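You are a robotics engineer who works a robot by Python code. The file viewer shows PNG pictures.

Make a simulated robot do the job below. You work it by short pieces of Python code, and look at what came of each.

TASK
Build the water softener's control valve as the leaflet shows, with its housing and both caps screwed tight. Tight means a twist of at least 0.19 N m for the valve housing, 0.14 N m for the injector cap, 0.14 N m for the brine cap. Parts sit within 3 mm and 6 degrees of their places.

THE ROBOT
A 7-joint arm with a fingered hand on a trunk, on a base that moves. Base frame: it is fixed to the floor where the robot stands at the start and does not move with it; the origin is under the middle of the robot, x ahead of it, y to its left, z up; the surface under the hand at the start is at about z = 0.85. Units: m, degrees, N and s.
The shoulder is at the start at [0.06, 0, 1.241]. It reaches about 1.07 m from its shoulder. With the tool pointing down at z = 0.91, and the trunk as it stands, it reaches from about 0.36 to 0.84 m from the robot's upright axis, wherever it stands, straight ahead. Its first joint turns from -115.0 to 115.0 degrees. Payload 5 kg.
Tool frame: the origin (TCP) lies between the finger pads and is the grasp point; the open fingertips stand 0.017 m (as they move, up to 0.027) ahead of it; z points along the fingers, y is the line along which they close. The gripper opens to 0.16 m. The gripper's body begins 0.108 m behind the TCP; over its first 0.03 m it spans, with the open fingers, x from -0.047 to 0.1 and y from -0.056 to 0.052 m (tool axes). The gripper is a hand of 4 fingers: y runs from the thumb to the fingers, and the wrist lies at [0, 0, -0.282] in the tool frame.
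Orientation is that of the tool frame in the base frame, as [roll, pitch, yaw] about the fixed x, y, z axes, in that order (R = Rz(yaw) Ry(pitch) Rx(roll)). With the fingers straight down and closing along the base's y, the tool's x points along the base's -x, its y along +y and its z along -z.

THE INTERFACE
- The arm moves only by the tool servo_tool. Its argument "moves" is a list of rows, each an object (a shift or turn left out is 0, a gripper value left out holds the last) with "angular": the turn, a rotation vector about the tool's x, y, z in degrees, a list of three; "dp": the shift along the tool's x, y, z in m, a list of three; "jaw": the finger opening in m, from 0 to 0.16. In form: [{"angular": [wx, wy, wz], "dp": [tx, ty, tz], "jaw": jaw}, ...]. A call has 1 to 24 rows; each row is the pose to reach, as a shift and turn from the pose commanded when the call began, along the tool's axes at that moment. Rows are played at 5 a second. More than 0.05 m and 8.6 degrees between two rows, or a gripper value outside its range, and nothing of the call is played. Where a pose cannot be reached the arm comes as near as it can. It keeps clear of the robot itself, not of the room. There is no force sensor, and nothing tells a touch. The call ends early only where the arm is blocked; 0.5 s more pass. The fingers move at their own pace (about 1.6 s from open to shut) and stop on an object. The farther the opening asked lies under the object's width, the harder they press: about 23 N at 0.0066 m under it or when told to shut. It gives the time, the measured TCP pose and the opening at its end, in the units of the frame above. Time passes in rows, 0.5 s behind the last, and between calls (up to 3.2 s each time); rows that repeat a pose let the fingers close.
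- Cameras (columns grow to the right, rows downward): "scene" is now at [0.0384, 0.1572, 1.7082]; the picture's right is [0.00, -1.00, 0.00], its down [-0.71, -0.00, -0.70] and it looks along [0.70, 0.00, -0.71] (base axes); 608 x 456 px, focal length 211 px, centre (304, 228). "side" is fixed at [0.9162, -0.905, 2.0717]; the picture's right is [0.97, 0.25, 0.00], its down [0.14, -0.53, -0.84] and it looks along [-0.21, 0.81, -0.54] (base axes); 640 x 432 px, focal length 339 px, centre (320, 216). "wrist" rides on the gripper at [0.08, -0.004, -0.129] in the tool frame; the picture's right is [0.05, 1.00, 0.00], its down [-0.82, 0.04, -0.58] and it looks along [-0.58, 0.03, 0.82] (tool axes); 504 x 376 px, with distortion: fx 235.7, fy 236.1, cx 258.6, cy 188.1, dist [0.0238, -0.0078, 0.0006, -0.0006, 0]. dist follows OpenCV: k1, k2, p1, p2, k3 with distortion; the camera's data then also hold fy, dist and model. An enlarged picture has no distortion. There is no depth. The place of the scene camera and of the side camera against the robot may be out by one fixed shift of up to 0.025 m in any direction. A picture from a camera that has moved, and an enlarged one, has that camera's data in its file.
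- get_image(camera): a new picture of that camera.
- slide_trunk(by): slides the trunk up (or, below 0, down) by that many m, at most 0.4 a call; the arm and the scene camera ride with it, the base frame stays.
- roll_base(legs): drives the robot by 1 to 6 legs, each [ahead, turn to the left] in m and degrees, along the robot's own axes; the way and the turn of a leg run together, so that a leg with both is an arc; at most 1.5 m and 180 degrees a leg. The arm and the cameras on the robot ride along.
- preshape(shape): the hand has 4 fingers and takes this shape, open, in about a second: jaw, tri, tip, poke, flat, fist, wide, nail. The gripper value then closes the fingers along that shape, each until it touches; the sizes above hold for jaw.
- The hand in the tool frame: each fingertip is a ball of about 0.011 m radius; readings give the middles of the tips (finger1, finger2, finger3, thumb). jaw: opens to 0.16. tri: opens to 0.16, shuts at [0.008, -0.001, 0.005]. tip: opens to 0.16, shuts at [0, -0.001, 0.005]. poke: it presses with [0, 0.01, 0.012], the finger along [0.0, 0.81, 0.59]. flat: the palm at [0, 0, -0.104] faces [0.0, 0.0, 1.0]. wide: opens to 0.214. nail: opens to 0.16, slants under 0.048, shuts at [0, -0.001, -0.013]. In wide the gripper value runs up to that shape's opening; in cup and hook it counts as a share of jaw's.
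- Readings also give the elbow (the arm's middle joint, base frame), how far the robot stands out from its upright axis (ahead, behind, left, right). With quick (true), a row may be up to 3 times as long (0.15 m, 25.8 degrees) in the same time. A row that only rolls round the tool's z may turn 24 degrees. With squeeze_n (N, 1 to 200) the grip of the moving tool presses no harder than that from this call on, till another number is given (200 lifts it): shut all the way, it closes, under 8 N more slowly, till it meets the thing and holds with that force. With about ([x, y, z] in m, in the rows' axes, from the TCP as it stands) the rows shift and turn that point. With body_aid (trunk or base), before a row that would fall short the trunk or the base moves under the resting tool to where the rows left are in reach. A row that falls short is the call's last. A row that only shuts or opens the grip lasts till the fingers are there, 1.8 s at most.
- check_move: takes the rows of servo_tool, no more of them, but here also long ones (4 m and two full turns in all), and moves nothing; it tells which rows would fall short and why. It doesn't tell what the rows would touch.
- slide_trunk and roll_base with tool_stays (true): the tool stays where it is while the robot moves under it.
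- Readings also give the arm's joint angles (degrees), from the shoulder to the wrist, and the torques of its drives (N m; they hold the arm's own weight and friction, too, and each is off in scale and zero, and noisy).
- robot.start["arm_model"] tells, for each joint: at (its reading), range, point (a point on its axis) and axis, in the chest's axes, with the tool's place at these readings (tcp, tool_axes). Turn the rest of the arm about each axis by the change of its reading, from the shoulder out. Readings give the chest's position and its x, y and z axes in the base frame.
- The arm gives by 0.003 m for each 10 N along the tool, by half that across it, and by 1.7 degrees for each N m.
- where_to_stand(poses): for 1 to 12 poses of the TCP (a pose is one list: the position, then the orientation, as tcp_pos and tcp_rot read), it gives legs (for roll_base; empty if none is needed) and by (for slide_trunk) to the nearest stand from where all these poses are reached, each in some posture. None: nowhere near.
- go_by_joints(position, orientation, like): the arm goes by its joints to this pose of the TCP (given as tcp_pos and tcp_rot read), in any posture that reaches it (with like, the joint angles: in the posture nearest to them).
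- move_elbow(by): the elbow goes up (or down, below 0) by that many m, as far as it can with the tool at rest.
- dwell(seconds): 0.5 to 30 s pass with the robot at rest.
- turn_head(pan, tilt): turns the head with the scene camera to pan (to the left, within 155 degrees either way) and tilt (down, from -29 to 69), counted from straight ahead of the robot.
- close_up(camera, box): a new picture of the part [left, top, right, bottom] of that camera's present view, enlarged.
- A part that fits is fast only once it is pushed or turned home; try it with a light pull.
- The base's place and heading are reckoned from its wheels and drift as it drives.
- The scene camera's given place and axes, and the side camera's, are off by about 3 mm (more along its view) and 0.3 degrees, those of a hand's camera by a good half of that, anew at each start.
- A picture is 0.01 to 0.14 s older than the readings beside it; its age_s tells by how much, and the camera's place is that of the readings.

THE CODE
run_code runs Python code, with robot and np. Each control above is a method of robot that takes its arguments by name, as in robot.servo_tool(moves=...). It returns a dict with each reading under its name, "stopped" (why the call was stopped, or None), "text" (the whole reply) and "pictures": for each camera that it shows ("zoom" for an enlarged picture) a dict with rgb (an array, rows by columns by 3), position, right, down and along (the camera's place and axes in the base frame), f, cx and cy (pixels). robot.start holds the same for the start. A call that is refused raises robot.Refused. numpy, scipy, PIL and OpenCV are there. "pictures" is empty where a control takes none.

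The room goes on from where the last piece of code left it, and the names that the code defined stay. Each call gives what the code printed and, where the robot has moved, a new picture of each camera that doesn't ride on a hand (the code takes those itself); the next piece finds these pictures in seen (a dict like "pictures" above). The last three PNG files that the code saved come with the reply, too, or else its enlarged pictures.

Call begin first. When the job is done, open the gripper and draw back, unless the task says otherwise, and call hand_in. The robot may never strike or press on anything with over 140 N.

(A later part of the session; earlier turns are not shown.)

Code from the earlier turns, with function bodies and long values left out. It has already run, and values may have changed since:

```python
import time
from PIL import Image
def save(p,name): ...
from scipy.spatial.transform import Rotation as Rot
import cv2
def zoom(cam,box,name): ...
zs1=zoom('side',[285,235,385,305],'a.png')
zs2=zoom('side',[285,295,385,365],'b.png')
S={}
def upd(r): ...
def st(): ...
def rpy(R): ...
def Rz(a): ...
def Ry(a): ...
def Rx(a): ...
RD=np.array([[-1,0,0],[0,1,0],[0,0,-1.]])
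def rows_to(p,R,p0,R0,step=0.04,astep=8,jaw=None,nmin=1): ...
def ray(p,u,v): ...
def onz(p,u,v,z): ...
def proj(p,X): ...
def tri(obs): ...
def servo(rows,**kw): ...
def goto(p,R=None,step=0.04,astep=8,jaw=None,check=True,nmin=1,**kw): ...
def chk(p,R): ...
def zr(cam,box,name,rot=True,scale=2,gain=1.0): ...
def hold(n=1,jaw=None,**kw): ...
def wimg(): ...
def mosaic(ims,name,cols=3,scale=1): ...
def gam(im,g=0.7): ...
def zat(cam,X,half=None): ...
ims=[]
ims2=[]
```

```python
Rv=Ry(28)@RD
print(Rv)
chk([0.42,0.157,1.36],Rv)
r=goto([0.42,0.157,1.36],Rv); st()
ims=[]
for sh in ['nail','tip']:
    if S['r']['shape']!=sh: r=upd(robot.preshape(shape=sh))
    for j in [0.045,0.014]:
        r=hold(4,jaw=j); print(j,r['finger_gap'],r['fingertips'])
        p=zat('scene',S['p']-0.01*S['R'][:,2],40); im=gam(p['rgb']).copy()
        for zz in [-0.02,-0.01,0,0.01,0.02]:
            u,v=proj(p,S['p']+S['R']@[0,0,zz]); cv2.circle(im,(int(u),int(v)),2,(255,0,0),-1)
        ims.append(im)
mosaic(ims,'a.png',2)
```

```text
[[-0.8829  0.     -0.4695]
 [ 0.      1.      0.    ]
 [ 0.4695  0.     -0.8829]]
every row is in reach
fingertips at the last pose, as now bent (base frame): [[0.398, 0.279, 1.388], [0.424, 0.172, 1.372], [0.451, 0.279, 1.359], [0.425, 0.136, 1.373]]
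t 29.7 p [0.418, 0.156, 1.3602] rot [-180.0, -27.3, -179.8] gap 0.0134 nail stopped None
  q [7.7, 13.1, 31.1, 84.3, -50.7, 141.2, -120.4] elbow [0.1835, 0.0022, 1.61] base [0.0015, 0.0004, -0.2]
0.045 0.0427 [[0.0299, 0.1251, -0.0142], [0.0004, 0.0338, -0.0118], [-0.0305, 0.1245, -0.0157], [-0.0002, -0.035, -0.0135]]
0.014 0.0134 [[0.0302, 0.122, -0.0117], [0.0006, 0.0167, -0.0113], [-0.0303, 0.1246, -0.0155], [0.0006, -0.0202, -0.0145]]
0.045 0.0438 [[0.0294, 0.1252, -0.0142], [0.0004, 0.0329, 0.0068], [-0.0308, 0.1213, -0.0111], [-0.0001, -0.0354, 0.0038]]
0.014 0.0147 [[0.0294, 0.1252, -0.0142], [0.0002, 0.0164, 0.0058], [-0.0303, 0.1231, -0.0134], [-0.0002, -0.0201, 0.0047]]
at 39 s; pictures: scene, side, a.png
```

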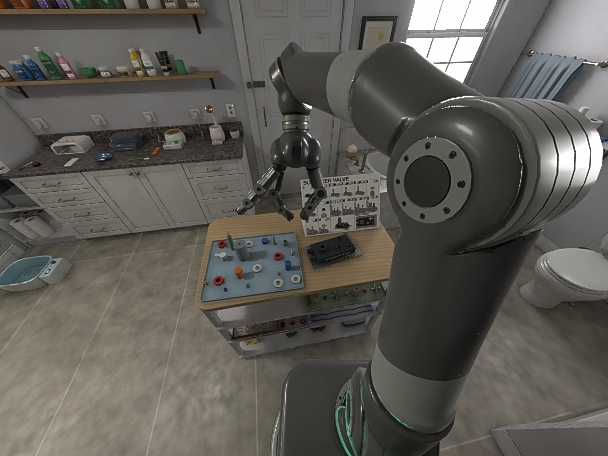

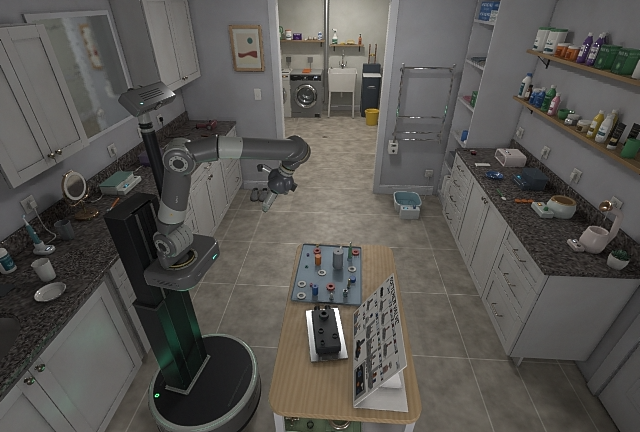

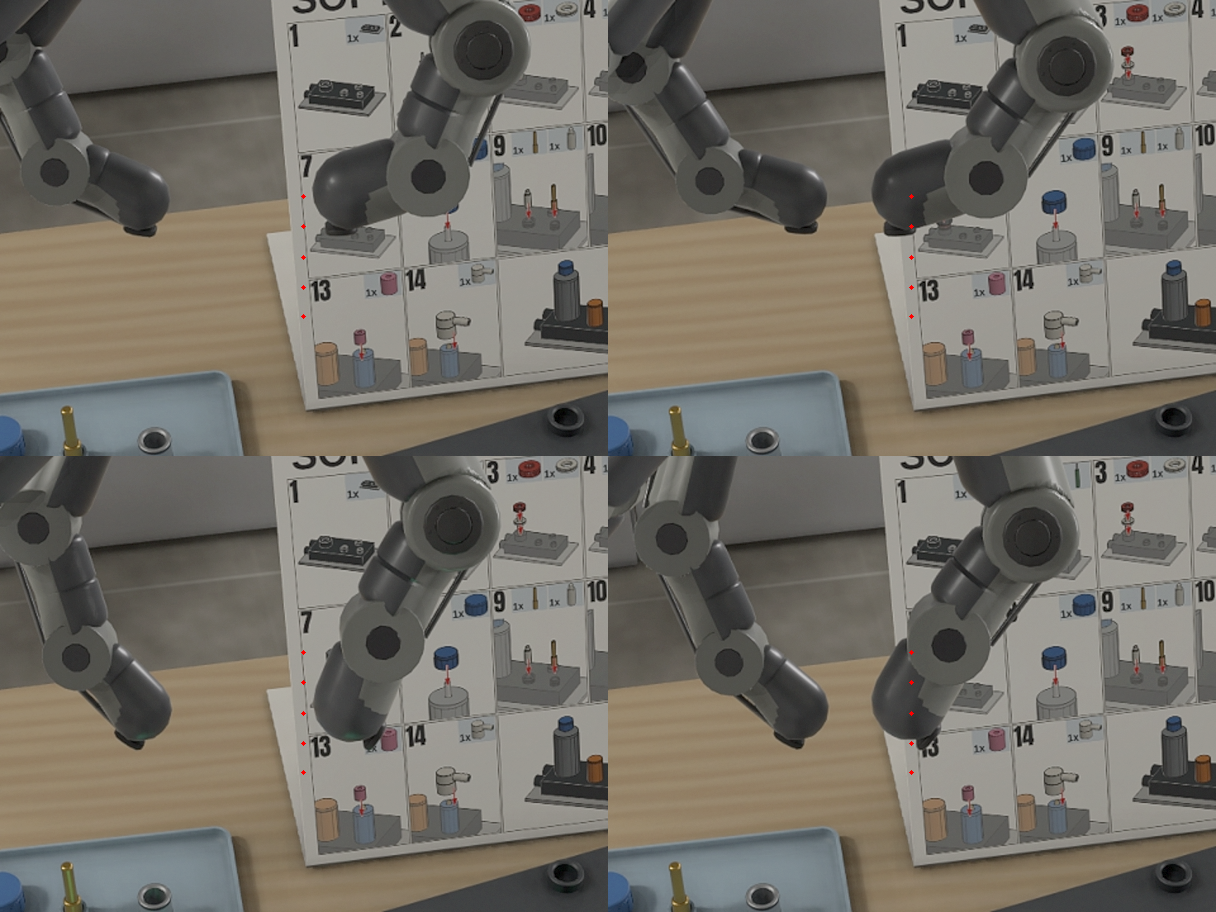

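```python
sd=seen['side']; sc=seen['scene']
for n,u,v,z in [('counter',105,283,0.9),('counter',0,391,0.9),('counter',237,122,0.9),('cabfloor',243,195,0),('cabfloor',140,372,0),('base r',260,380,0.25),('base l',149,385,0.25),('base far',215,336,0.25)]:
    print(n,onz(sd,u,v,z))
for n,u,v,z in [('table fl',196,305,0.85),('table fr',407,274,0.85),('tablefloor',241,359,0),('tablefloor',366,335,0)]:
    print(n,onz(sc,u,v,z))
parts_side={'yel':(211,66,.865),'red1':(210,97,.865),'pur':(153,118,.865),'orange':(216,131,.90),'teal':(145,193,.86),'house':(340,100,.94),'piston':(411,160,.853),'red2':(448,104,.865),'w1':(240,231,.86),'w2':(426,209,.86),'w3':(116,300,.86),'w4':(112,372,.86),'pink':(174,301,.865),'bluecap':(198,314,.9),'red3':(294,316,.865),'throat':(298,396,.853),'screen':(384,375,.853),'brass':(405,326,.853),'knob':(430,265,.87)}
for k,(u,v,z) in parts_side.items(): print(k,onz(zs1,u,v,z))
for n,u,v in [('main',252,112),('inj',233,214),('brine',243,288),('drain',319,247)]: print(n,onz(zs2,u,v,0.9))
```

```text
counter [-0.3995  0.0024  0.9   ]
counter [-0.3473 -0.54    0.9   ]
counter [-0.9081  2.4752  0.9   ]
cabfloor [-0.9281  2.415   0.    ]
cabfloor [-0.5566  0.0685  0.    ]
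base r [0.312  0.0788 0.25  ]
base l [-0.277  -0.1034  0.25  ]
base far [-0.0831  0.2827  0.25  ]
table fl [0.4252 0.6118 0.85  ]
table fr [ 0.5787 -0.3249  0.85  ]
tablefloor [0.4172 0.6025 0.    ]
tablefloor [ 0.5788 -0.311   0.    ]
yel [0.5155 0.5885 0.865 ]
red1 [0.5264 0.5438 0.865 ]
pur [0.4842 0.5018 0.865 ]
orange [0.5548 0.4577 0.9   ]
teal [0.504 0.408 0.86 ]
house [0.6596 0.4776 0.94  ]
piston [0.7184 0.5169 0.853 ]
red2 [0.7392 0.5882 0.865 ]
w1 [0.5956 0.3819 0.86  ]
w2 [0.7435 0.4485 0.86  ]
w3 [0.5179 0.277  0.86  ]
w4 [0.538  0.2004 0.86  ]
pink [0.5654 0.2827 0.865 ]
bluecap [0.5976 0.2392 0.9   ]
red3 [0.6634 0.2905 0.865 ]
throat [0.6833 0.2187 0.853 ]
screen [0.7439 0.2571 0.853 ]
brass [0.7502 0.3138 0.853 ]
knob [0.7599 0.3706 0.87  ]
main [0.6787 0.0871 0.9   ]
inj [ 0.6874 -0.0018  0.9   ]
brine [ 0.7082 -0.0571  0.9   ]
drain [ 0.7496 -0.0133  0.9   ]
at 39 s; pictures: none, as the robot has not moved
```

```python
r=goto([0.45,0.05,1.22],RD); print(r['stands out'])
r=upd(robot.roll_base(legs=[[0,63],[0.2,0],[0,-60]])); print(r['text'])
```

```text
[0.507, 0.302, 0.345, 0.345]
t: 47.7
tcp_pos: [0.5386, 0.2392, 1.2208]
tcp_rot: [179.6, -0.3, -178.1]
finger_gap: 0.0146
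shape: tip
fingertips: [[0.0294, 0.1252, -0.0142], [0.0002, 0.0164, 0.0058], [-0.0303, 0.1231, -0.0134], [-0.0002, -0.0201, 0.0047]]
joint angles: [16.3, -3.2, 22.6, 117.6, -20.2, 77.5, -106.2]
joint torques: [-0.74, -11.46, 2.01, -16.68, -0.04, 0.16, 0.19]
elbow: [0.1694, 0.1877, 1.6295]
trunk travel left (down, up): [-0.85, 0.14]
robot x, y, heading: [0.0921, 0.1727, 1.9]
stands out: [0.507, 0.302, 0.345, 0.345]
chest position: [0.0906, 0.175, 1.2415]
chest axes: [[0.9994, 0.0336, 0.0], [-0.0336, 0.9994, -0.0001], [0.0, 0.0001, 1.0]]
head pan, tilt: [0.2, 45.6]
at 48 s; pictures: scene, side
```

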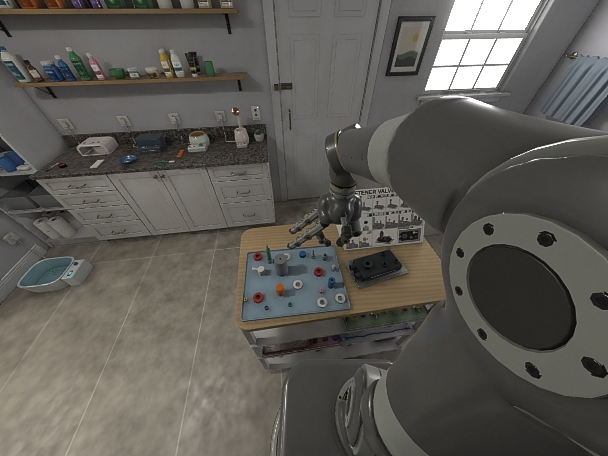

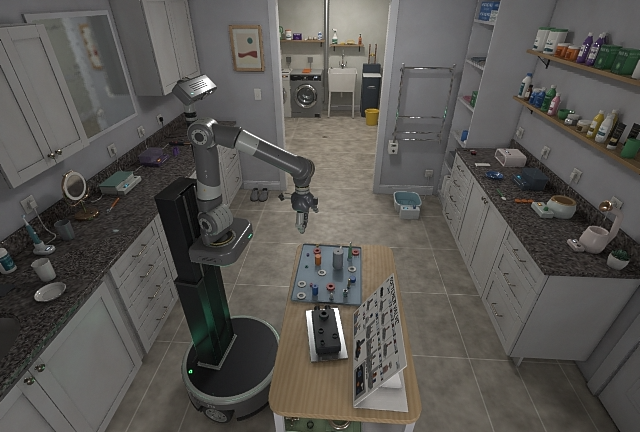

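```python
def RP(psi): return Rz(psi)@RD
def psi_now():
    x=S['R'][:,0]; return np.degrees(np.arctan2(-x[1],-x[0]))
S['psi']=psi_now()
def cur_psi():
    a=psi_now(); return a+360*np.round((S['psi']-a)/360)
def gop(p,psi,tilt=None,step=0.04,astep=8,jaw=None,**kw):
    # go to p with heading psi (unwrapped), optional extra base-frame tilt matrix
    p=np.array(p,float); a0=cur_psi(); p0=S['p'].copy()
    n=max(1,int(np.ceil(abs(psi-a0)/150)))
    for i in range(1,n+1):
        a=a0+(psi-a0)*i/n; R=RP(a)
        if tilt is not None: R=tilt@R
        r=goto(p0+(p-p0)*i/n,R,step,astep,jaw,**kw); S['psi']=a
        if r['stopped']: break
    return r
def zoomat(p0,cam,X,half=42):
    u,v=proj(p0,X); H,W=p0['rgb'].shape[:2]
    hw=half; hh=hw*H/W
    u=min(max(u,hw),W-hw); v=min(max(v,hh),H-hh-1)
    l,t=int(round(u-hw)),int(round(v-hh))
    p=robot.close_up(camera=cam,box=[l,t,l+int(round(2*hw)),t+int(round(2*hh))])['pictures']['zoom']
    p['cam']=cam; return p
B0={'main':np.array([0.6787,0.0871,0.9]),'inj':np.array([0.6874,-0.0018,0.9]),'brine':np.array([0.7082,-0.0571,0.9]),'drain':np.array([0.7496,-0.0133,0.9])}
upd(robot.preshape(shape='jaw'))
r=gop([0.63,0.02,1.04],0); st()
t0=time.time(); w=wimg(); print(time.time()-t0)
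ims=[gam(w['rgb'])]
for k,X in B0.items():
    p=zoomat(w,'wrist',X); ims.append(gam(p['rgb']))
print(time.time()-t0); print({k:v for k,v in p.items() if k!='rgb'})
mosaic(ims,'a.png',3)
```

```text
t 50.7 p [0.6271, 0.0204, 1.0406] rot [179.9, -0.1, 179.9] gap 0.159 jaw stopped None
  q [29.0, 25.3, 10.5, 110.8, -20.0, 51.9, -116.6] elbow [0.3335, 0.0922, 1.5746] base [0.0922, 0.1727, 2.0]
0.601539134979248
2.1691174507141113
{'position': array([0.5462, 0.0168, 1.1667]), 'right': array([-0.0507,  0.9988, -0.0007]), 'down': array([0.816 , 0.0418, 0.5766]), 'along': array([ 0.5758,  0.0286, -0.817 ]), 'f': 1412.0, 'cx': 422.7, 'cy': 138.1, 'age_s': 0.045, 'cam': 'wrist'}
at 51 s; pictures: scene, side, a.png
```

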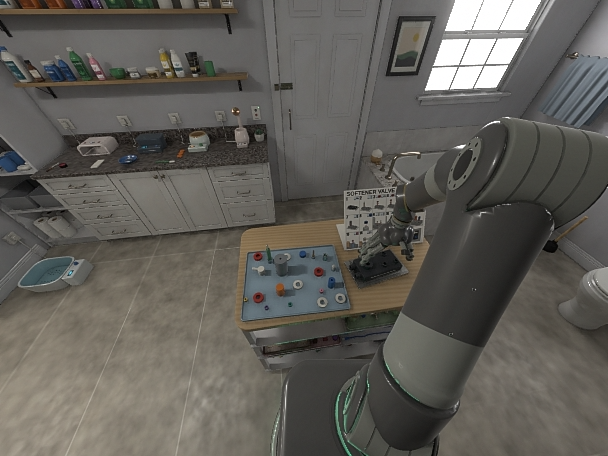

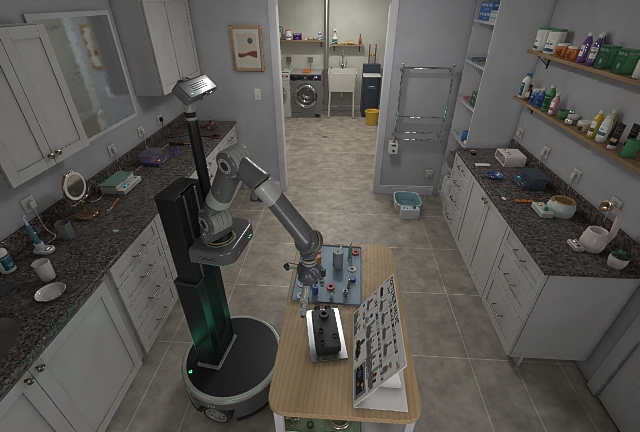

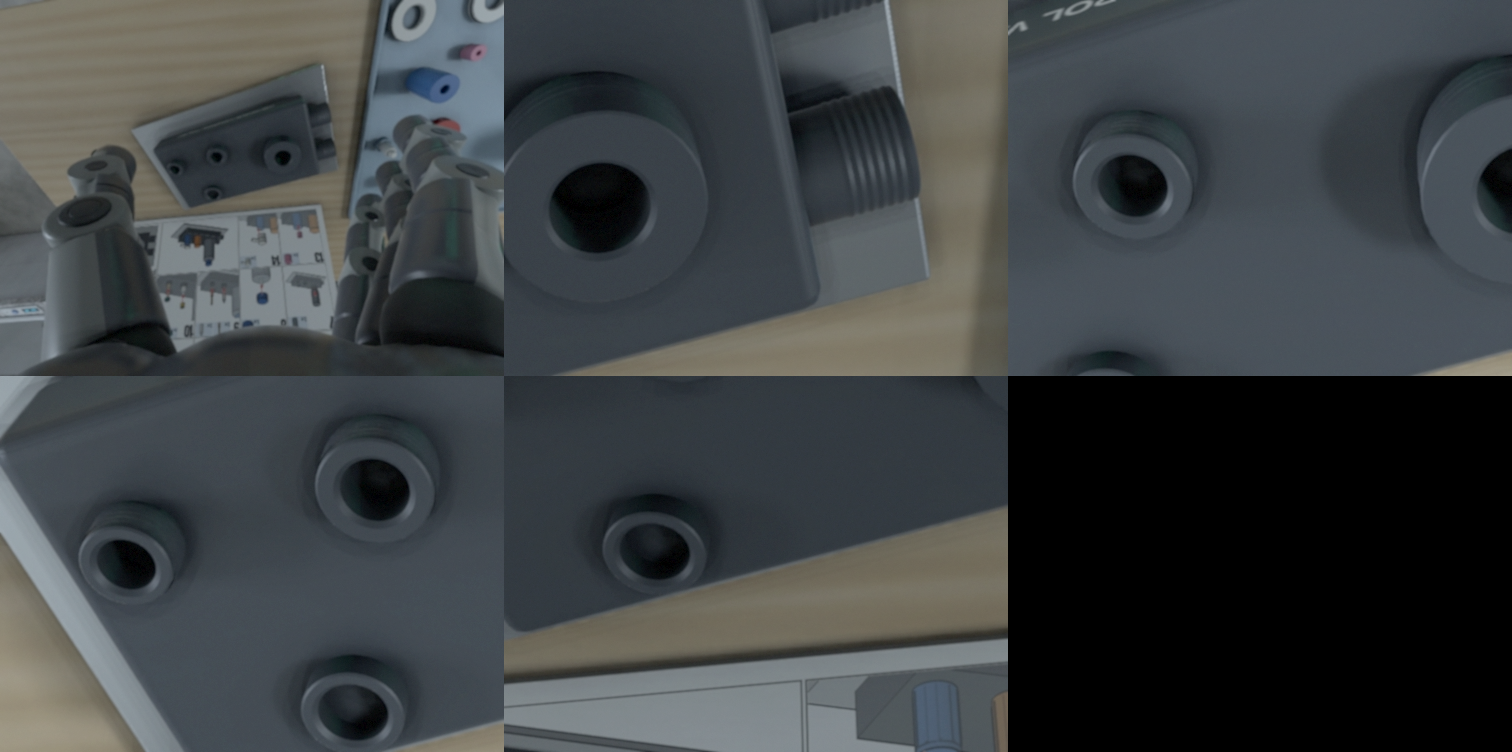

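```python
def wz(X,half=42,w=None):
    if w is None: w=S.get('w')
    if w is None or S.get('w_t')!=S['r']['t']:
        w=wimg(); S['w']=w; S['w_t']=S['r']['t']
    p=zoomat(w,'wrist',X,half); p['tcp']=S['p'].copy(); p['R']=S['R'].copy(); p['t']=S['r']['t']; return p
def camoff(p):
    Rc=np.stack([p['right'],p['down'],p['along']],1)
    return S['R'].T@(p['position']-S['p']), Rot.from_matrix(S['R'].T@Rc).as_rotvec(degrees=True)
w0=w
B1={k:onz(w0,u,v,0.905) for k,(u,v) in {'main':(283,157),'inj':(215,156),'brine':(174,169),'drain':(212,194)}.items()}
print(B1)
Bc=np.mean(list(B1.values()),0)
views=[]
def capB():
    d={k:wz(X) for k,X in B1.items()}; d['full']=S['w']; views.append(d); print(S['p'],rpy(S['R']),camoff(S['w']),S['r']['joint angles'])
capB()
for psi,dist,z in [(0,0.02,0.99),(-90,0.03,1.01),(-180,0.02,1.03),(-260,0.03,1.01)]:
    p=Bc+RP(psi)[:,0]*dist; p[2]=z
    if psi==-180: p[0]-=0.0
    gop([p[0],p[1],max(z,1.04)],psi); gop(p,psi); hold(2); capB()
mosaic([gam(v['full']['rgb']) for v in views],'a.png',3)
mosaic([gam(v[k]['rgb']) for v in views for k in B1],'b.png',4,0.7)
```

```text
{'main': array([0.6819, 0.0539, 0.905 ]), 'inj': array([ 0.6849, -0.0304,  0.905 ]), 'brine': array([ 0.7063, -0.0838,  0.905 ]), 'drain': array([ 0.7439, -0.0378,  0.905 ])}
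[0.6271 0.0204 1.0406] [179.9  -0.1 179.9] (array([ 0.0811, -0.0035, -0.126 ]), array([-28.06  , -26.8404,  83.9556])) [29.0, 25.3, 10.5, 110.8, -20.0, 51.9, -116.6]
[ 0.6855 -0.0226  0.9904] [-179.8    0.   179.8] (array([ 0.0807, -0.003 , -0.1279]), array([-28.3559, -26.6813,  83.8957])) [29.4, 37.7, 9.2, 98.1, -21.8, 52.1, -118.1]
[0.7053 0.0068 1.0079] [-179.9   -0.1   90.1] (array([ 0.0819, -0.004 , -0.1284]), array([-28.0006, -26.7   ,  84.0246])) [11.3, 37.4, -10.4, 95.5, -6.4, 56.0, -38.4]
[ 0.723  -0.0243  1.0316] [179.9   0.1   0.1] (array([ 0.0816, -0.0055, -0.1266]), array([-28.0863, -26.8844,  84.0055])) [-1.0, 42.7, -32.4, 89.1, 8.1, 65.7, 34.8]
[ 0.7077 -0.0532  1.0108] [179.8  -0.4 -79.9] (array([ 0.0792, -0.0045, -0.128 ]), array([-28.2299, -26.6912,  83.9274])) [-10.5, 52.2, -52.7, 90.5, 25.8, 71.6, 97.3]
at 67 s; pictures: scene, side, a.png, b.png
```

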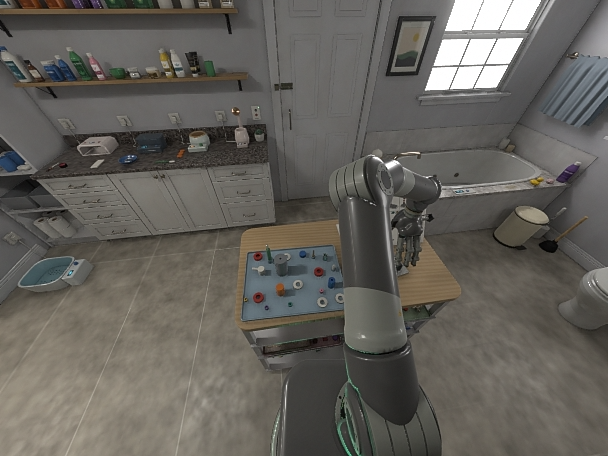

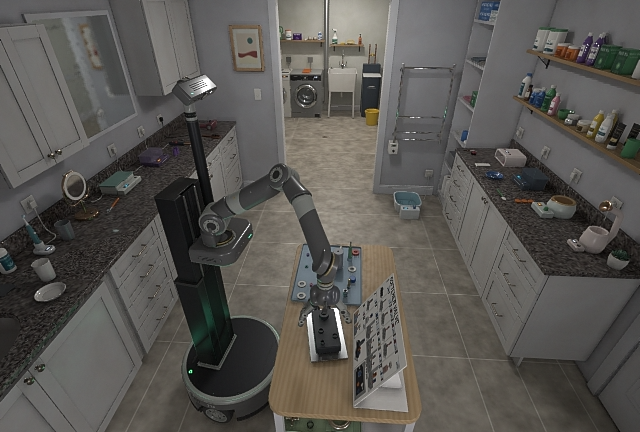

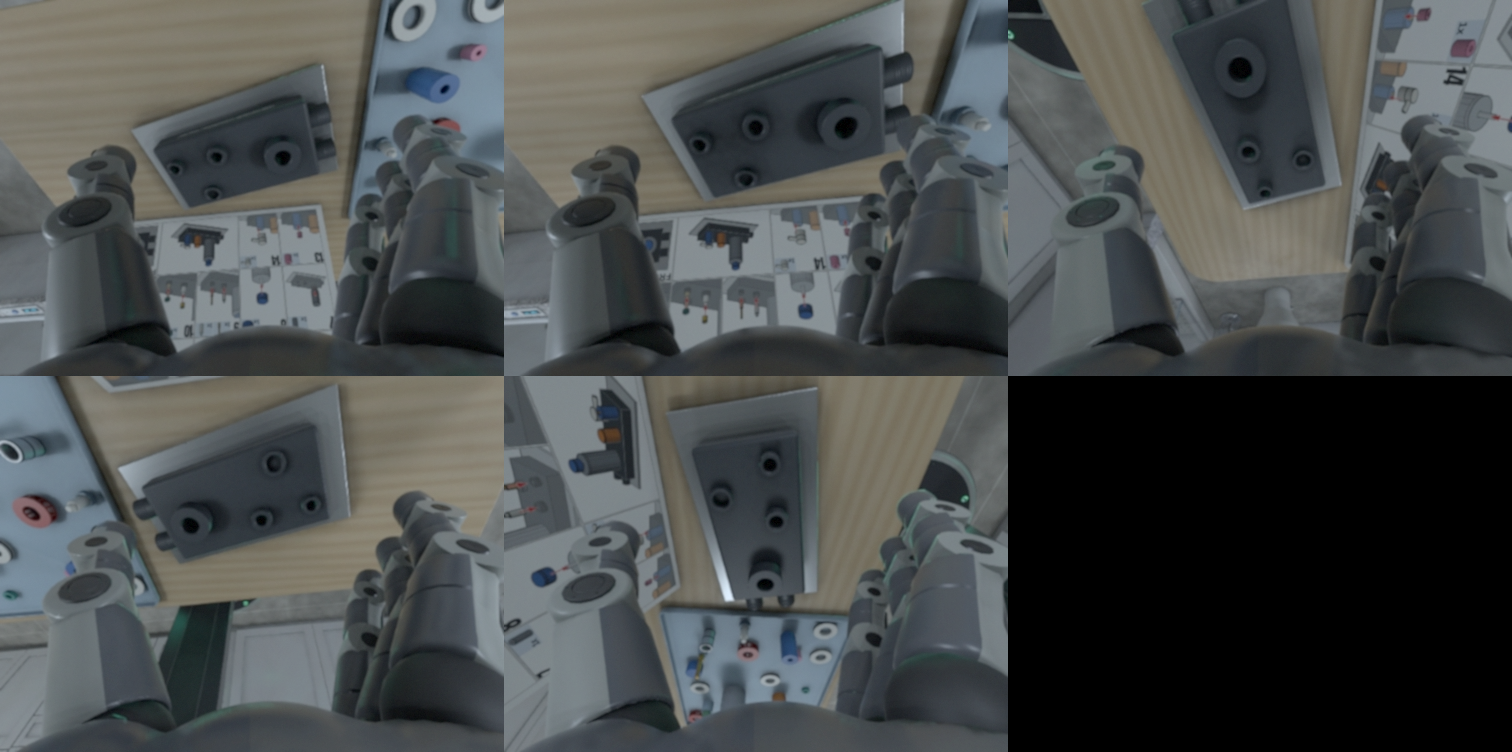

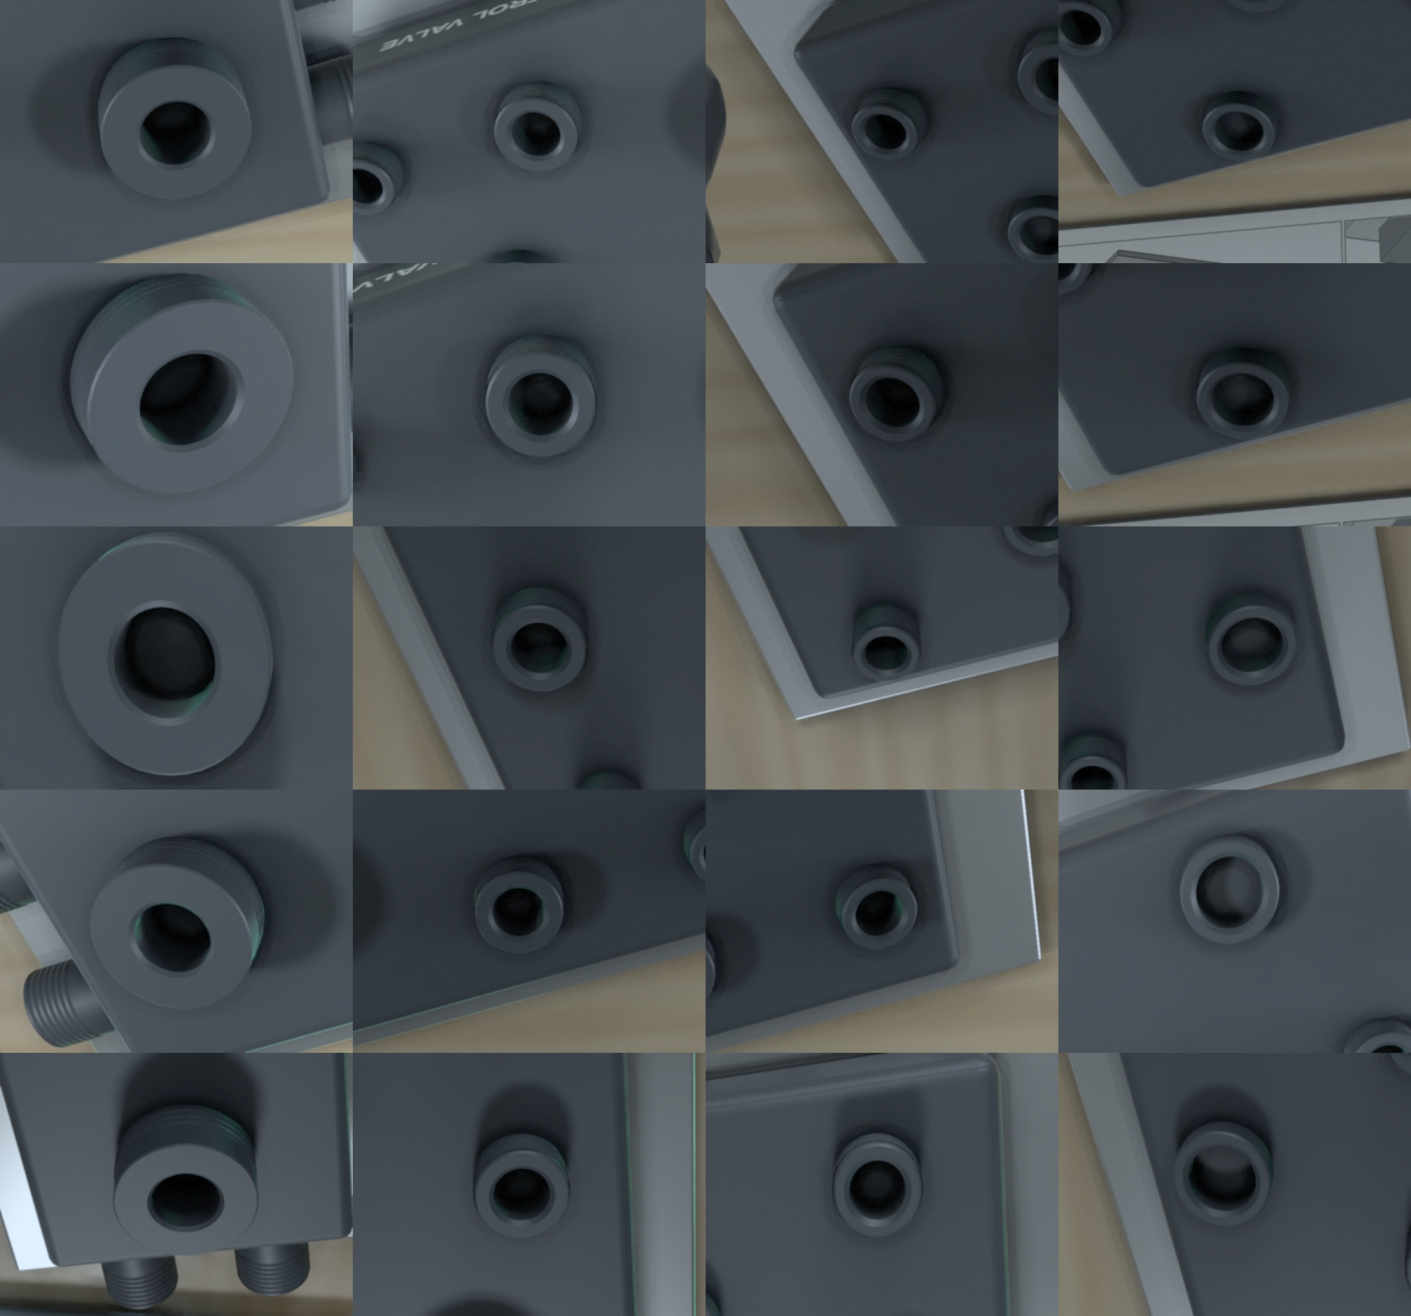

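```python
from scipy.optimize import least_squares
from scipy.ndimage import map_coordinates, gaussian_filter
def camRt(p): return np.stack([p['right'],p['down'],p['along']],1), np.array(p['position'],float)
def orth(R):
    U,_,Vt=np.linalg.svd(R); return U@Vt
def pj(p,Rc,tc,X):
    d=(np.asarray(X)-tc)@Rc
    return np.stack([p['cx']+p['f']*d[...,0]/d[...,2],p['cy']+p['f']*d[...,1]/d[...,2]],-1)
def basis(a):
    a=np.asarray(a,float); a=a/np.linalg.norm(a); e1=np.array([1.,0,0])-a*a[0]; e1/=np.linalg.norm(e1); return e1,np.cross(a,e1),a
def circ(c,r,a=(0,0,1),th=None,n=48):
    e1,e2,a=basis(a)
    if th is None: th=np.arange(n)*2*np.pi/n
    P=np.asarray(c)+r*(np.cos(th)[:,None]*e1+np.sin(th)[:,None]*e2)
    T=-np.sin(th)[:,None]*e1+np.cos(th)[:,None]*e2
    return P,T
def prep(p,sig=1.0):
    if 'F' not in p:
        im=np.sqrt(p['rgb'].astype(np.float32)/255.)*255
        p['F']=[gaussian_filter(im[...,c],sig) for c in range(3)]
    return p['F']
def find_edges(p,uv,nrm,rng,pol=0,thr=1.0,col=None):
    F=prep(p); s=np.arange(-rng-1,rng+1.01,0.5)
    U=uv[:,None,:]+s[None,:,None]*nrm[:,None,:]
    V=np.stack([map_coordinates(f,[U[...,1]-0.5,U[...,0]-0.5],order=1,mode='nearest') for f in F],-1)
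    G=(V[:,2:]-V[:,:-2])
    if col is not None: g=G@np.asarray(col,float)
    elif pol==0: g=np.linalg.norm(G,axis=-1)/np.sqrt(3)
    else: g=pol*G.mean(-1)
    s2=s[1:-1]
    gw=g*(1-0.3*(s2/ (rng+1))**2)
    i=np.argmax(gw[:,1:-1],1)+1; k=np.arange(len(i))
    a,b,c=g[k,i-1],g[k,i],g[k,i+1]
    off=np.clip(0.5*(a-c)/np.minimum(a-2*b+c,-1e-6),-1,1)
    d=s2[i]+0.5*off
    H,W=p['rgb'].shape[:2]
    ok=(b>thr)&(b>=a)&(b>=c)&(uv[:,0]>3)&(uv[:,0]<W-3)&(uv[:,1]>3)&(uv[:,1]<H-3)
    return uv+d[:,None]*nrm,ok,b
def fit(x0,model,rngs=(12,6,3,2),prior=None,fs=0.6,thr=1.0,verbose=True,scale=None):
    # model(x)-> list of (pic,Rc,tc,P,T,opts)
    x=np.array(x0,float)
    for rng in rngs:
        M=[]
        for (p,Rc,tc,P,T,o) in model(x):
            uv=pj(p,Rc,tc,P); t=pj(p,Rc,tc,P+1e-5*T)-uv; t/=np.linalg.norm(t,axis=1,keepdims=True)+1e-12
            n=np.stack([-t[:,1],t[:,0]],1)
            q,ok,g=find_edges(p,uv,n,rng,o.get('pol',0),o.get('thr',thr),o.get('col'))
            if 'mask' in o: ok&=o['mask']
            if p.get('occ') is not None:
                H,W=p['occ'].shape; ok&=~p['occ'][np.clip(uv[:,1].astype(int),0,H-1),np.clip(uv[:,0].astype(int),0,W-1)]
            M.append((q,n,ok,o.get('w',1.0)))
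        def res(x):
            R=[(((pj(p,Rc,tc,P)-q)*n).sum(1)*w)[ok] for (p,Rc,tc,P,T,o),(q,n,ok,w) in zip(model(x),M)]
            r=np.concatenate(R); f=max(fs,rng/6)
            r=np.sign(r)*f*np.sqrt(np.log1p((r/f)**2))
            return np.concatenate([r,prior(x)]) if prior else r
        s=least_squares(res,x,x_scale=scale if scale is not None else 'jac',diff_step=None,max_nfev=15); x=s.x
    r=np.concatenate([(((pj(p,Rc,tc,P)-q)*n).sum(1))[ok] for (p,Rc,tc,P,T,o),(q,n,ok,w) in zip(model(x),M)])
    tot=sum(len(m[0]) for m in M)
    try: sd=np.sqrt(np.diag(np.linalg.inv(s.jac.T@s.jac)))
    except Exception: sd=None
    if verbose: print('fit: n',len(r),'of',tot,'med|r|',np.round(np.median(abs(r)),2),'inl',np.round((abs(r)<1).mean(),2))
    S['M']=M; S['sd']=sd; S['q']=(len(r)/tot,np.median(abs(r)),(abs(r)<1).mean())
    return x
def overlay(curves,g=0.6,sc=1,M=None):
    ims={}
    for j,(p,Rc,tc,P,T,o) in enumerate(curves):
        if id(p) not in ims: ims[id(p)]=cv2.resize(gam(p['rgb'],g),None,fx=sc,fy=sc,interpolation=cv2.INTER_CUBIC)
        im=ims[id(p)]; uv=pj(p,Rc,tc,P)
        for i,(u,v) in enumerate(uv):
            if 'mask' in o and not o['mask'][i]: continue
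            good=True if M is None else (M[j][2][i] and abs((uv[i]-M[j][0][i])@M[j][1][i])<1.2)
            if abs(u)<5000 and abs(v)<5000: cv2.circle(im,(int(round((u*sc-0.5)*16)),int(round((v*sc-0.5)*16))),14,(0,255,0) if good else (255,0,255),-1,cv2.LINE_AA,4)
    return list(ims.values())
# rough centres from the dark holes
def hole_c(p,X):
    g=cv2.GaussianBlur(p['rgb'].mean(2).astype(np.float32),(0,0),2); u,v=proj(p,X)
    med=np.median(g); m=(g<0.62*med).astype(np.uint8)
    n,lab,stt,cen=cv2.connectedComponentsWithStats(m)
    best=min([i for i in range(1,n) if stt[i,4]>500],key=lambda i:np.hypot(*(cen[i]-[u,v])))
    pts=cv2.convexHull(np.argwhere(lab==best)[:,::-1].astype(np.int32)); Mm=cv2.moments(pts)
    return Mm['m10']/Mm['m00'],Mm['m01']/Mm['m00']
B2={}
for k in B1:
    obs=[(v[k],)+hole_c(v[k],B1[k]) for v in views]
    B2[k],e=tri(obs); print(k,B2[k],e)
```

```text
main [0.6796 0.0535 0.9121] [array([4.3, 2.3]), array([-1.1, -2.8]), array([-1.7,  4.6]), array([-1.3,  2.1]), array([-2.3, -3.3])]
inj [ 0.6869 -0.0278  0.9044] [array([3.8, 2.2]), array([-1. , -2.8]), array([-1.7,  1.3]), array([0.6, 2.2]), array([-2.9, -2.8])]
brine [ 0.7094 -0.0807  0.8967] [array([22.3, -8.8]), array([ 19.9, -12.5]), array([-21.2,  56.7]), array([-13.2, -22.7]), array([-17.8,  -6.6])]
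drain [ 0.7482 -0.0365  0.9006] [array([3.4, 2.1]), array([-0.2, -1.4]), array([-1.7,  1.1]), array([-0.6,  3.8]), array([-2.9, -5. ])]
at 67 s; pictures: none, as the robot has not moved
```

```python
B2['brine']=np.array([0.7085,-0.0805,0.9044])
keys=list(B1)
def pose_d(p,d):
    Rc,tc=camRt(p); Rc=orth(Rc)
    return Rc@Rot.from_rotvec(d[3:6]).as_matrix(), tc+d[:3]
r0={'main':(0.0088,0.019),'inj':(0.0066,0.0112),'brine':(0.0055,0.009),'drain':(0.0075,0.011)}
x0=np.concatenate([np.r_[B2[k],r0[k]] for k in keys]+[np.zeros(6*len(views))])
def mB(x,outer=True):
    out=[]
    for i,v in enumerate(views):
        d=x[20+6*i:26+6*i]
        for j,k in enumerate(keys):
            c=x[5*j:5*j+3]; ri,ro=x[5*j+3:5*j+5]; Rc,tc=pose_d(v[k],d)
            P,T=circ(c,ri); out.append((v[k],Rc,tc,P,T,{'pol':-1}))
            if outer: P,T=circ(c+[0,0,0.0005],ro); out.append((v[k],Rc,tc,P,T,{'w':0.5}))
    return out
def prB(x):
    d=x[20:].reshape(-1,6); return np.r_[(d[:,:3]/0.001).ravel(),(d[:,3:]/0.002).ravel(),(x[:20]-x0[:20])/0.05]
xB=fit(x0,lambda x:mB(x,False),rngs=(14,8,4),prior=prB,scale=1e-3)
xB=fit(xB,mB,rngs=(6,3),prior=prB,scale=1e-3)
print(xB[:20].reshape(4,5)); print(xB[20:].reshape(-1,6)*1000)
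mosaic(overlay(mB(xB),M=S['M']),'a.png',4,0.8)
```

```text
fit: n 419 of 960 med|r| 1.17 inl 0.44
fit: n 742 of 1920 med|r| 0.99 inl 0.5
[[ 0.6797  0.0543  0.9103  0.0068  0.0198]
 [ 0.6869 -0.028   0.9089  0.007   0.0109]
 [ 0.7095 -0.0798  0.9021  0.0048  0.0088]
 [ 0.7486 -0.0368  0.8986  0.0051  0.0109]]
[[-0.3154 -0.7133  0.6984 -0.5807  0.1145 -2.7999]
 [-0.5047  0.3544  0.6907  0.117  -1.1891  3.6347]
 [-0.5449 -0.3212  0.3751 -0.0637 -0.182  -0.4994]
 [-0.1062 -0.2024  0.9474 -0.5627 -0.4058  1.7194]
 [ 1.4747  0.8757 -2.7074  0.8735 -0.1964 -1.8405]]
at 67 s; pictures: a.png
```

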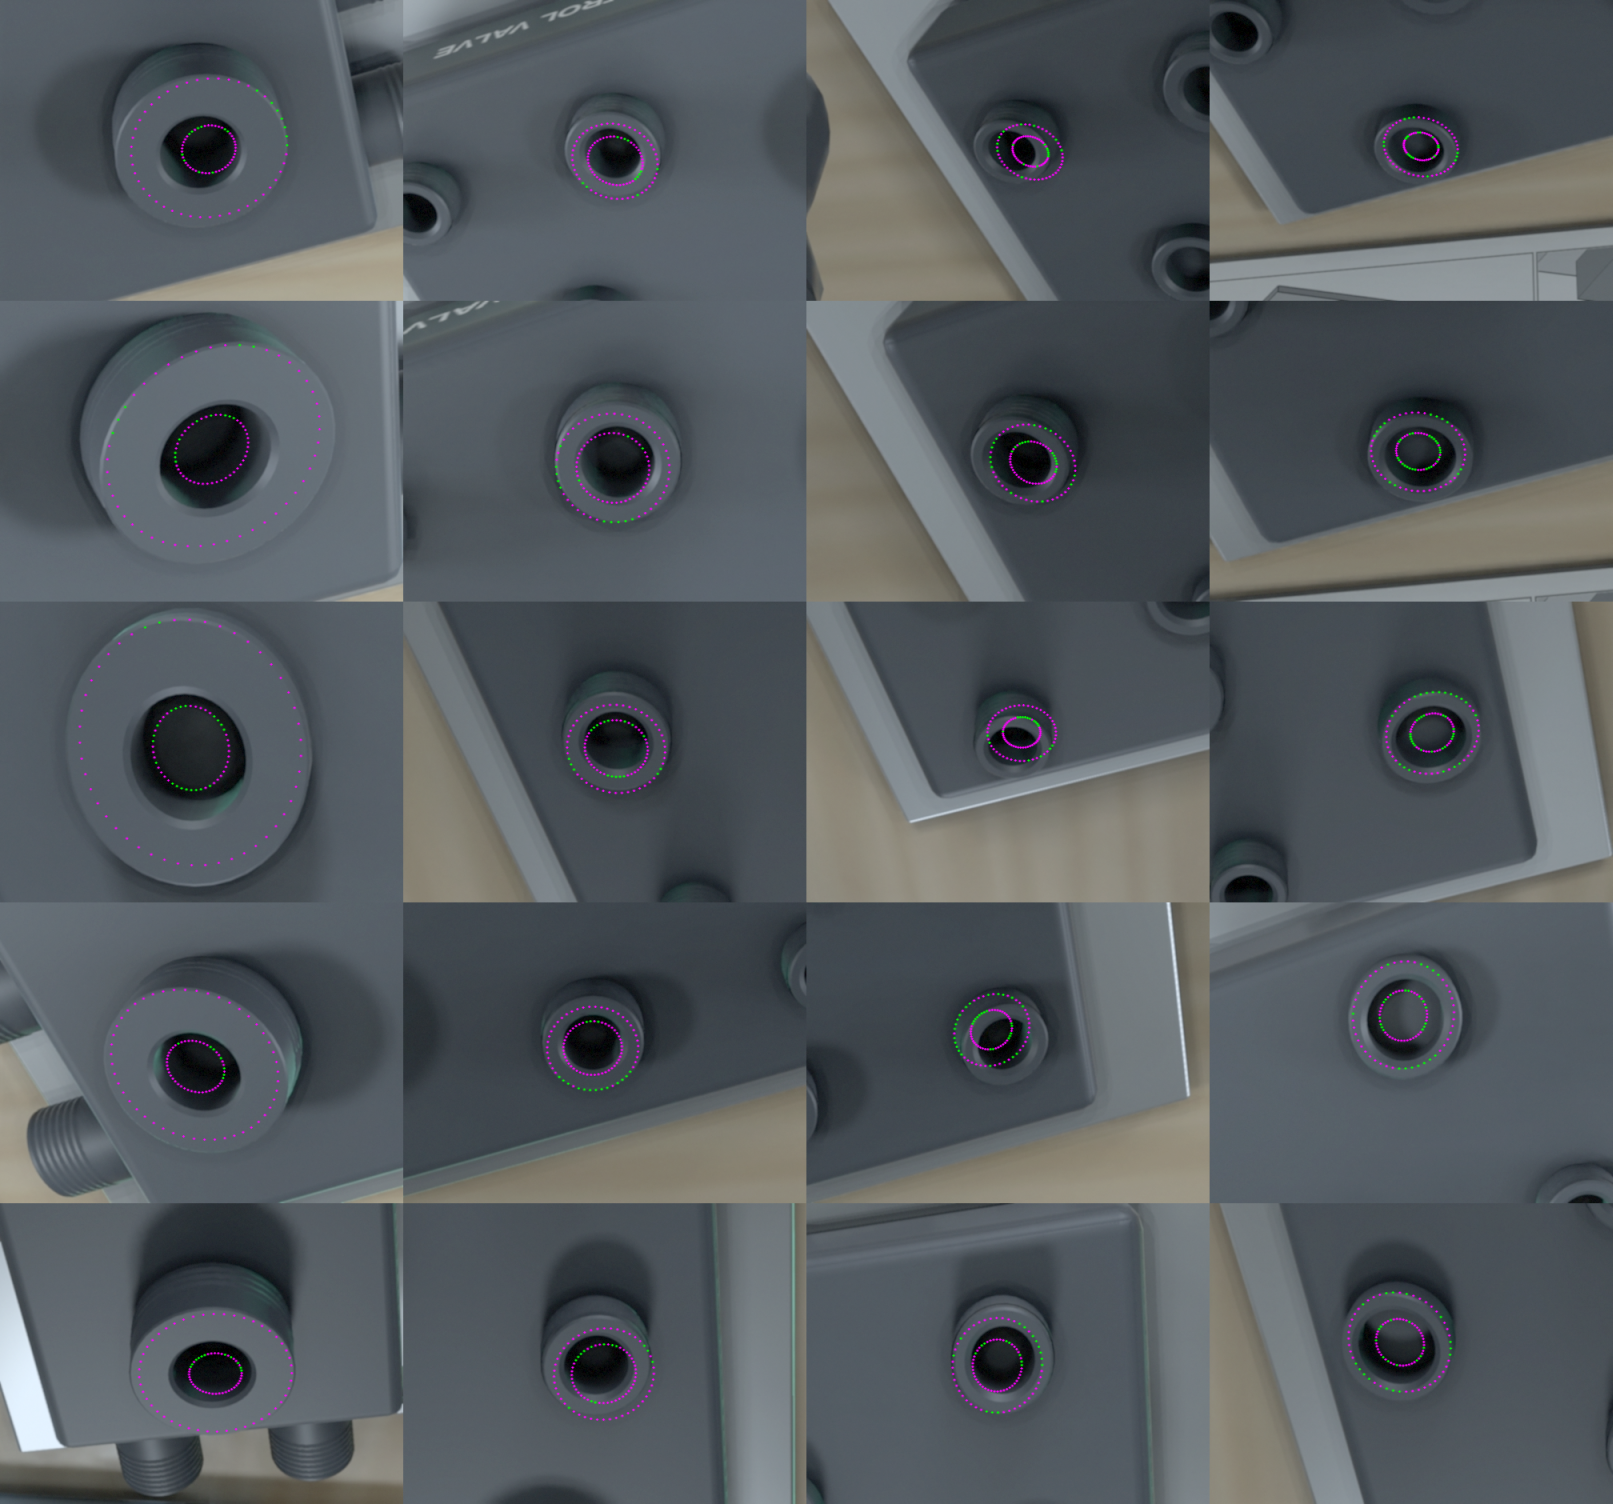

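```python
obs=[(views[i]['brine'],)+hole_c(views[i]['brine'],B1['brine']) for i in (0,1,3,4)]
B2['brine'],e=tri(obs); print(B2['brine'],e)
r0={'main':(0.0098,0.0218),'inj':(0.0072,0.0124),'brine':(0.0062,0.010),'drain':(0.008,0.012)}
x0=np.concatenate([np.r_[B2[k],r0[k]] for k in keys]+[np.zeros(6*len(views))])
def mB(x,outer=True):
    out=[]
    for i,v in enumerate(views):
        d=x[20+6*i:26+6*i]
        for j,k in enumerate(keys):
            c=x[5*j:5*j+3]; ri,ro=x[5*j+3:5*j+5]; Rc,tc=pose_d(v[k],d)
            P,T=circ(c,ri); out.append((v[k],Rc,tc,P,T,{'pol':1}))
            if outer: P,T=circ(c+[0,0,0.0007],ro); out.append((v[k],Rc,tc,P,T,{'w':0.5}))
    return out
xB=fit(x0,lambda x:mB(x,False),rngs=(14,8,4),prior=prB,scale=1e-3)
xB=fit(xB,mB,rngs=(6,3),prior=prB,scale=1e-3)
print(xB[:20].reshape(4,5)); print(xB[20:].reshape(-1,6)*1000)
mosaic(overlay(mB(xB),M=S['M']),'a.png',4,0.8)
```

```text
[ 0.7075 -0.0823  0.9047] [array([3.2, 2. ]), array([-1.1, -3. ]), array([0.8, 3.1]), array([-2.5, -2.9])]
fit: n 897 of 960 med|r| 0.13 inl 0.99
fit: n 1723 of 1920 med|r| 0.19 inl 0.89
[[ 0.6798  0.0532  0.9135  0.0102  0.0216]
 [ 0.687  -0.0277  0.9055  0.0072  0.0122]
 [ 0.7076 -0.0819  0.9054  0.0062  0.0098]
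 [ 0.7482 -0.0365  0.9014  0.0082  0.012 ]]
[[ 0.4102  0.2759  0.1479 -1.2633  0.8905  0.9578]
 [-0.3463 -0.0077 -0.0892 -0.5289 -1.2451 -0.1819]
 [-0.2496  0.1852  0.0892 -2.0911 -0.333  -0.7126]
 [-0.4744  0.0338 -0.3352 -0.7716 -0.4503 -0.9671]
 [ 0.6691 -0.4922  0.1894 -1.1965 -0.4521 -0.0569]]
at 67 s; pictures: a.png
```

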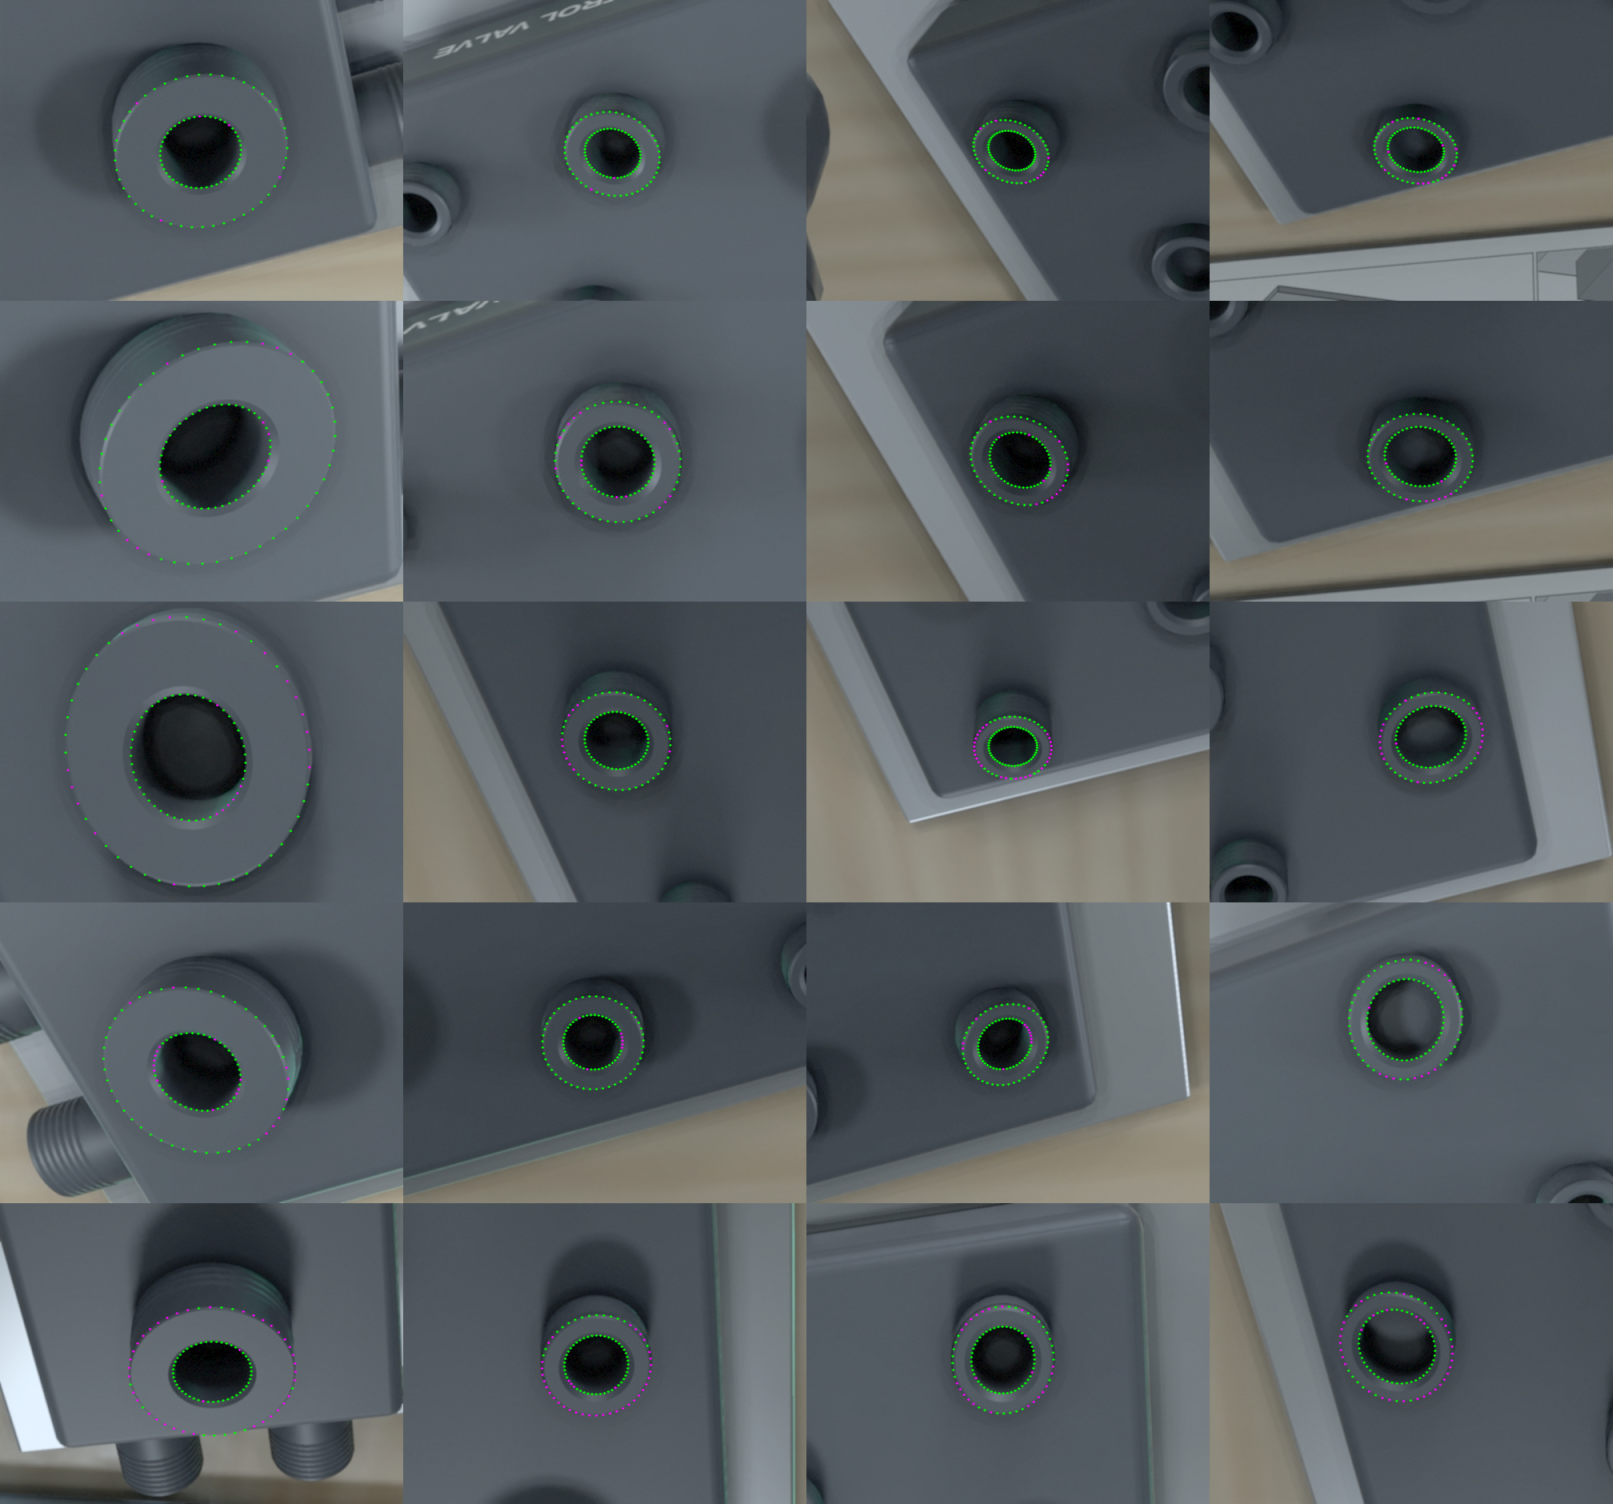

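```python
BOSS={k:xB[5*j:5*j+3].copy() for j,k in enumerate(keys)}; BR={k:xB[5*j+3:5*j+5].copy() for j,k in enumerate(keys)}
off=np.mean([BOSS[n]-onz(zs2,u,v,BOSS[n][2]) for n,u,v in [('main',252,112),('inj',233,214),('brine',243,288),('drain',319,247)]],0); print(off)
P0={k:onz(zs1,u,v,z)+off for k,(u,v,z) in parts_side.items()}
P0['elbow']=np.array([0.66,0.55,0.87])
for k in ['piston']: P0[k][2]=0.91
for k in ['throat','screen','brass']: P0[k][2]=0.875
P0['house'][2]=0.90; P0['orange'][2]=0.88; P0['bluecap'][2]=0.88
offs=[]
tv=[]
def capT(names):
    d={'full':wimg()}; S['w']=d['full']; S['w_t']=S['r']['t']
    offs.append(np.r_[camoff(S['w'])])
    for k in names:
        u,v=proj(d['full'],P0[k])
        if 25<u<480 and 20<v<320: d[k]=wz(P0[k],half=60 if k in('piston','house') else 42)
    tv.append(d); print(S['p'],S['r']['joint angles'],list(d)[1:])
gop([0.66,0.0,1.10],-200)
gop([0.62,0.25,1.08],-180); hold(2); capT(P0)
gop([0.62,0.50,1.08],-180); hold(2); capT(P0)
mosaic([gam(v['full']['rgb']) for v in tv],'a.png',2,1.5)
```

```text
[-0.0016 -0.0218 -0.    ]
[0.621  0.2489 1.0796] [-39.6, 21.8, -38.3, 114.5, 2.2, 57.6, 68.7] ['yel', 'red1', 'pur', 'orange', 'teal', 'house', 'w1', 'w3', 'w4', 'pink', 'bluecap', 'red3', 'throat']
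[0.6188 0.5012 1.0788] [-57.4, 33.7, -33.3, 95.9, 3.1, 66.6, 90.5] ['yel', 'red1', 'pur', 'orange', 'teal', 'house', 'w1', 'w3', 'w4', 'pink', 'bluecap', 'red3', 'elbow']
at 75 s; pictures: scene, side, a.png
```

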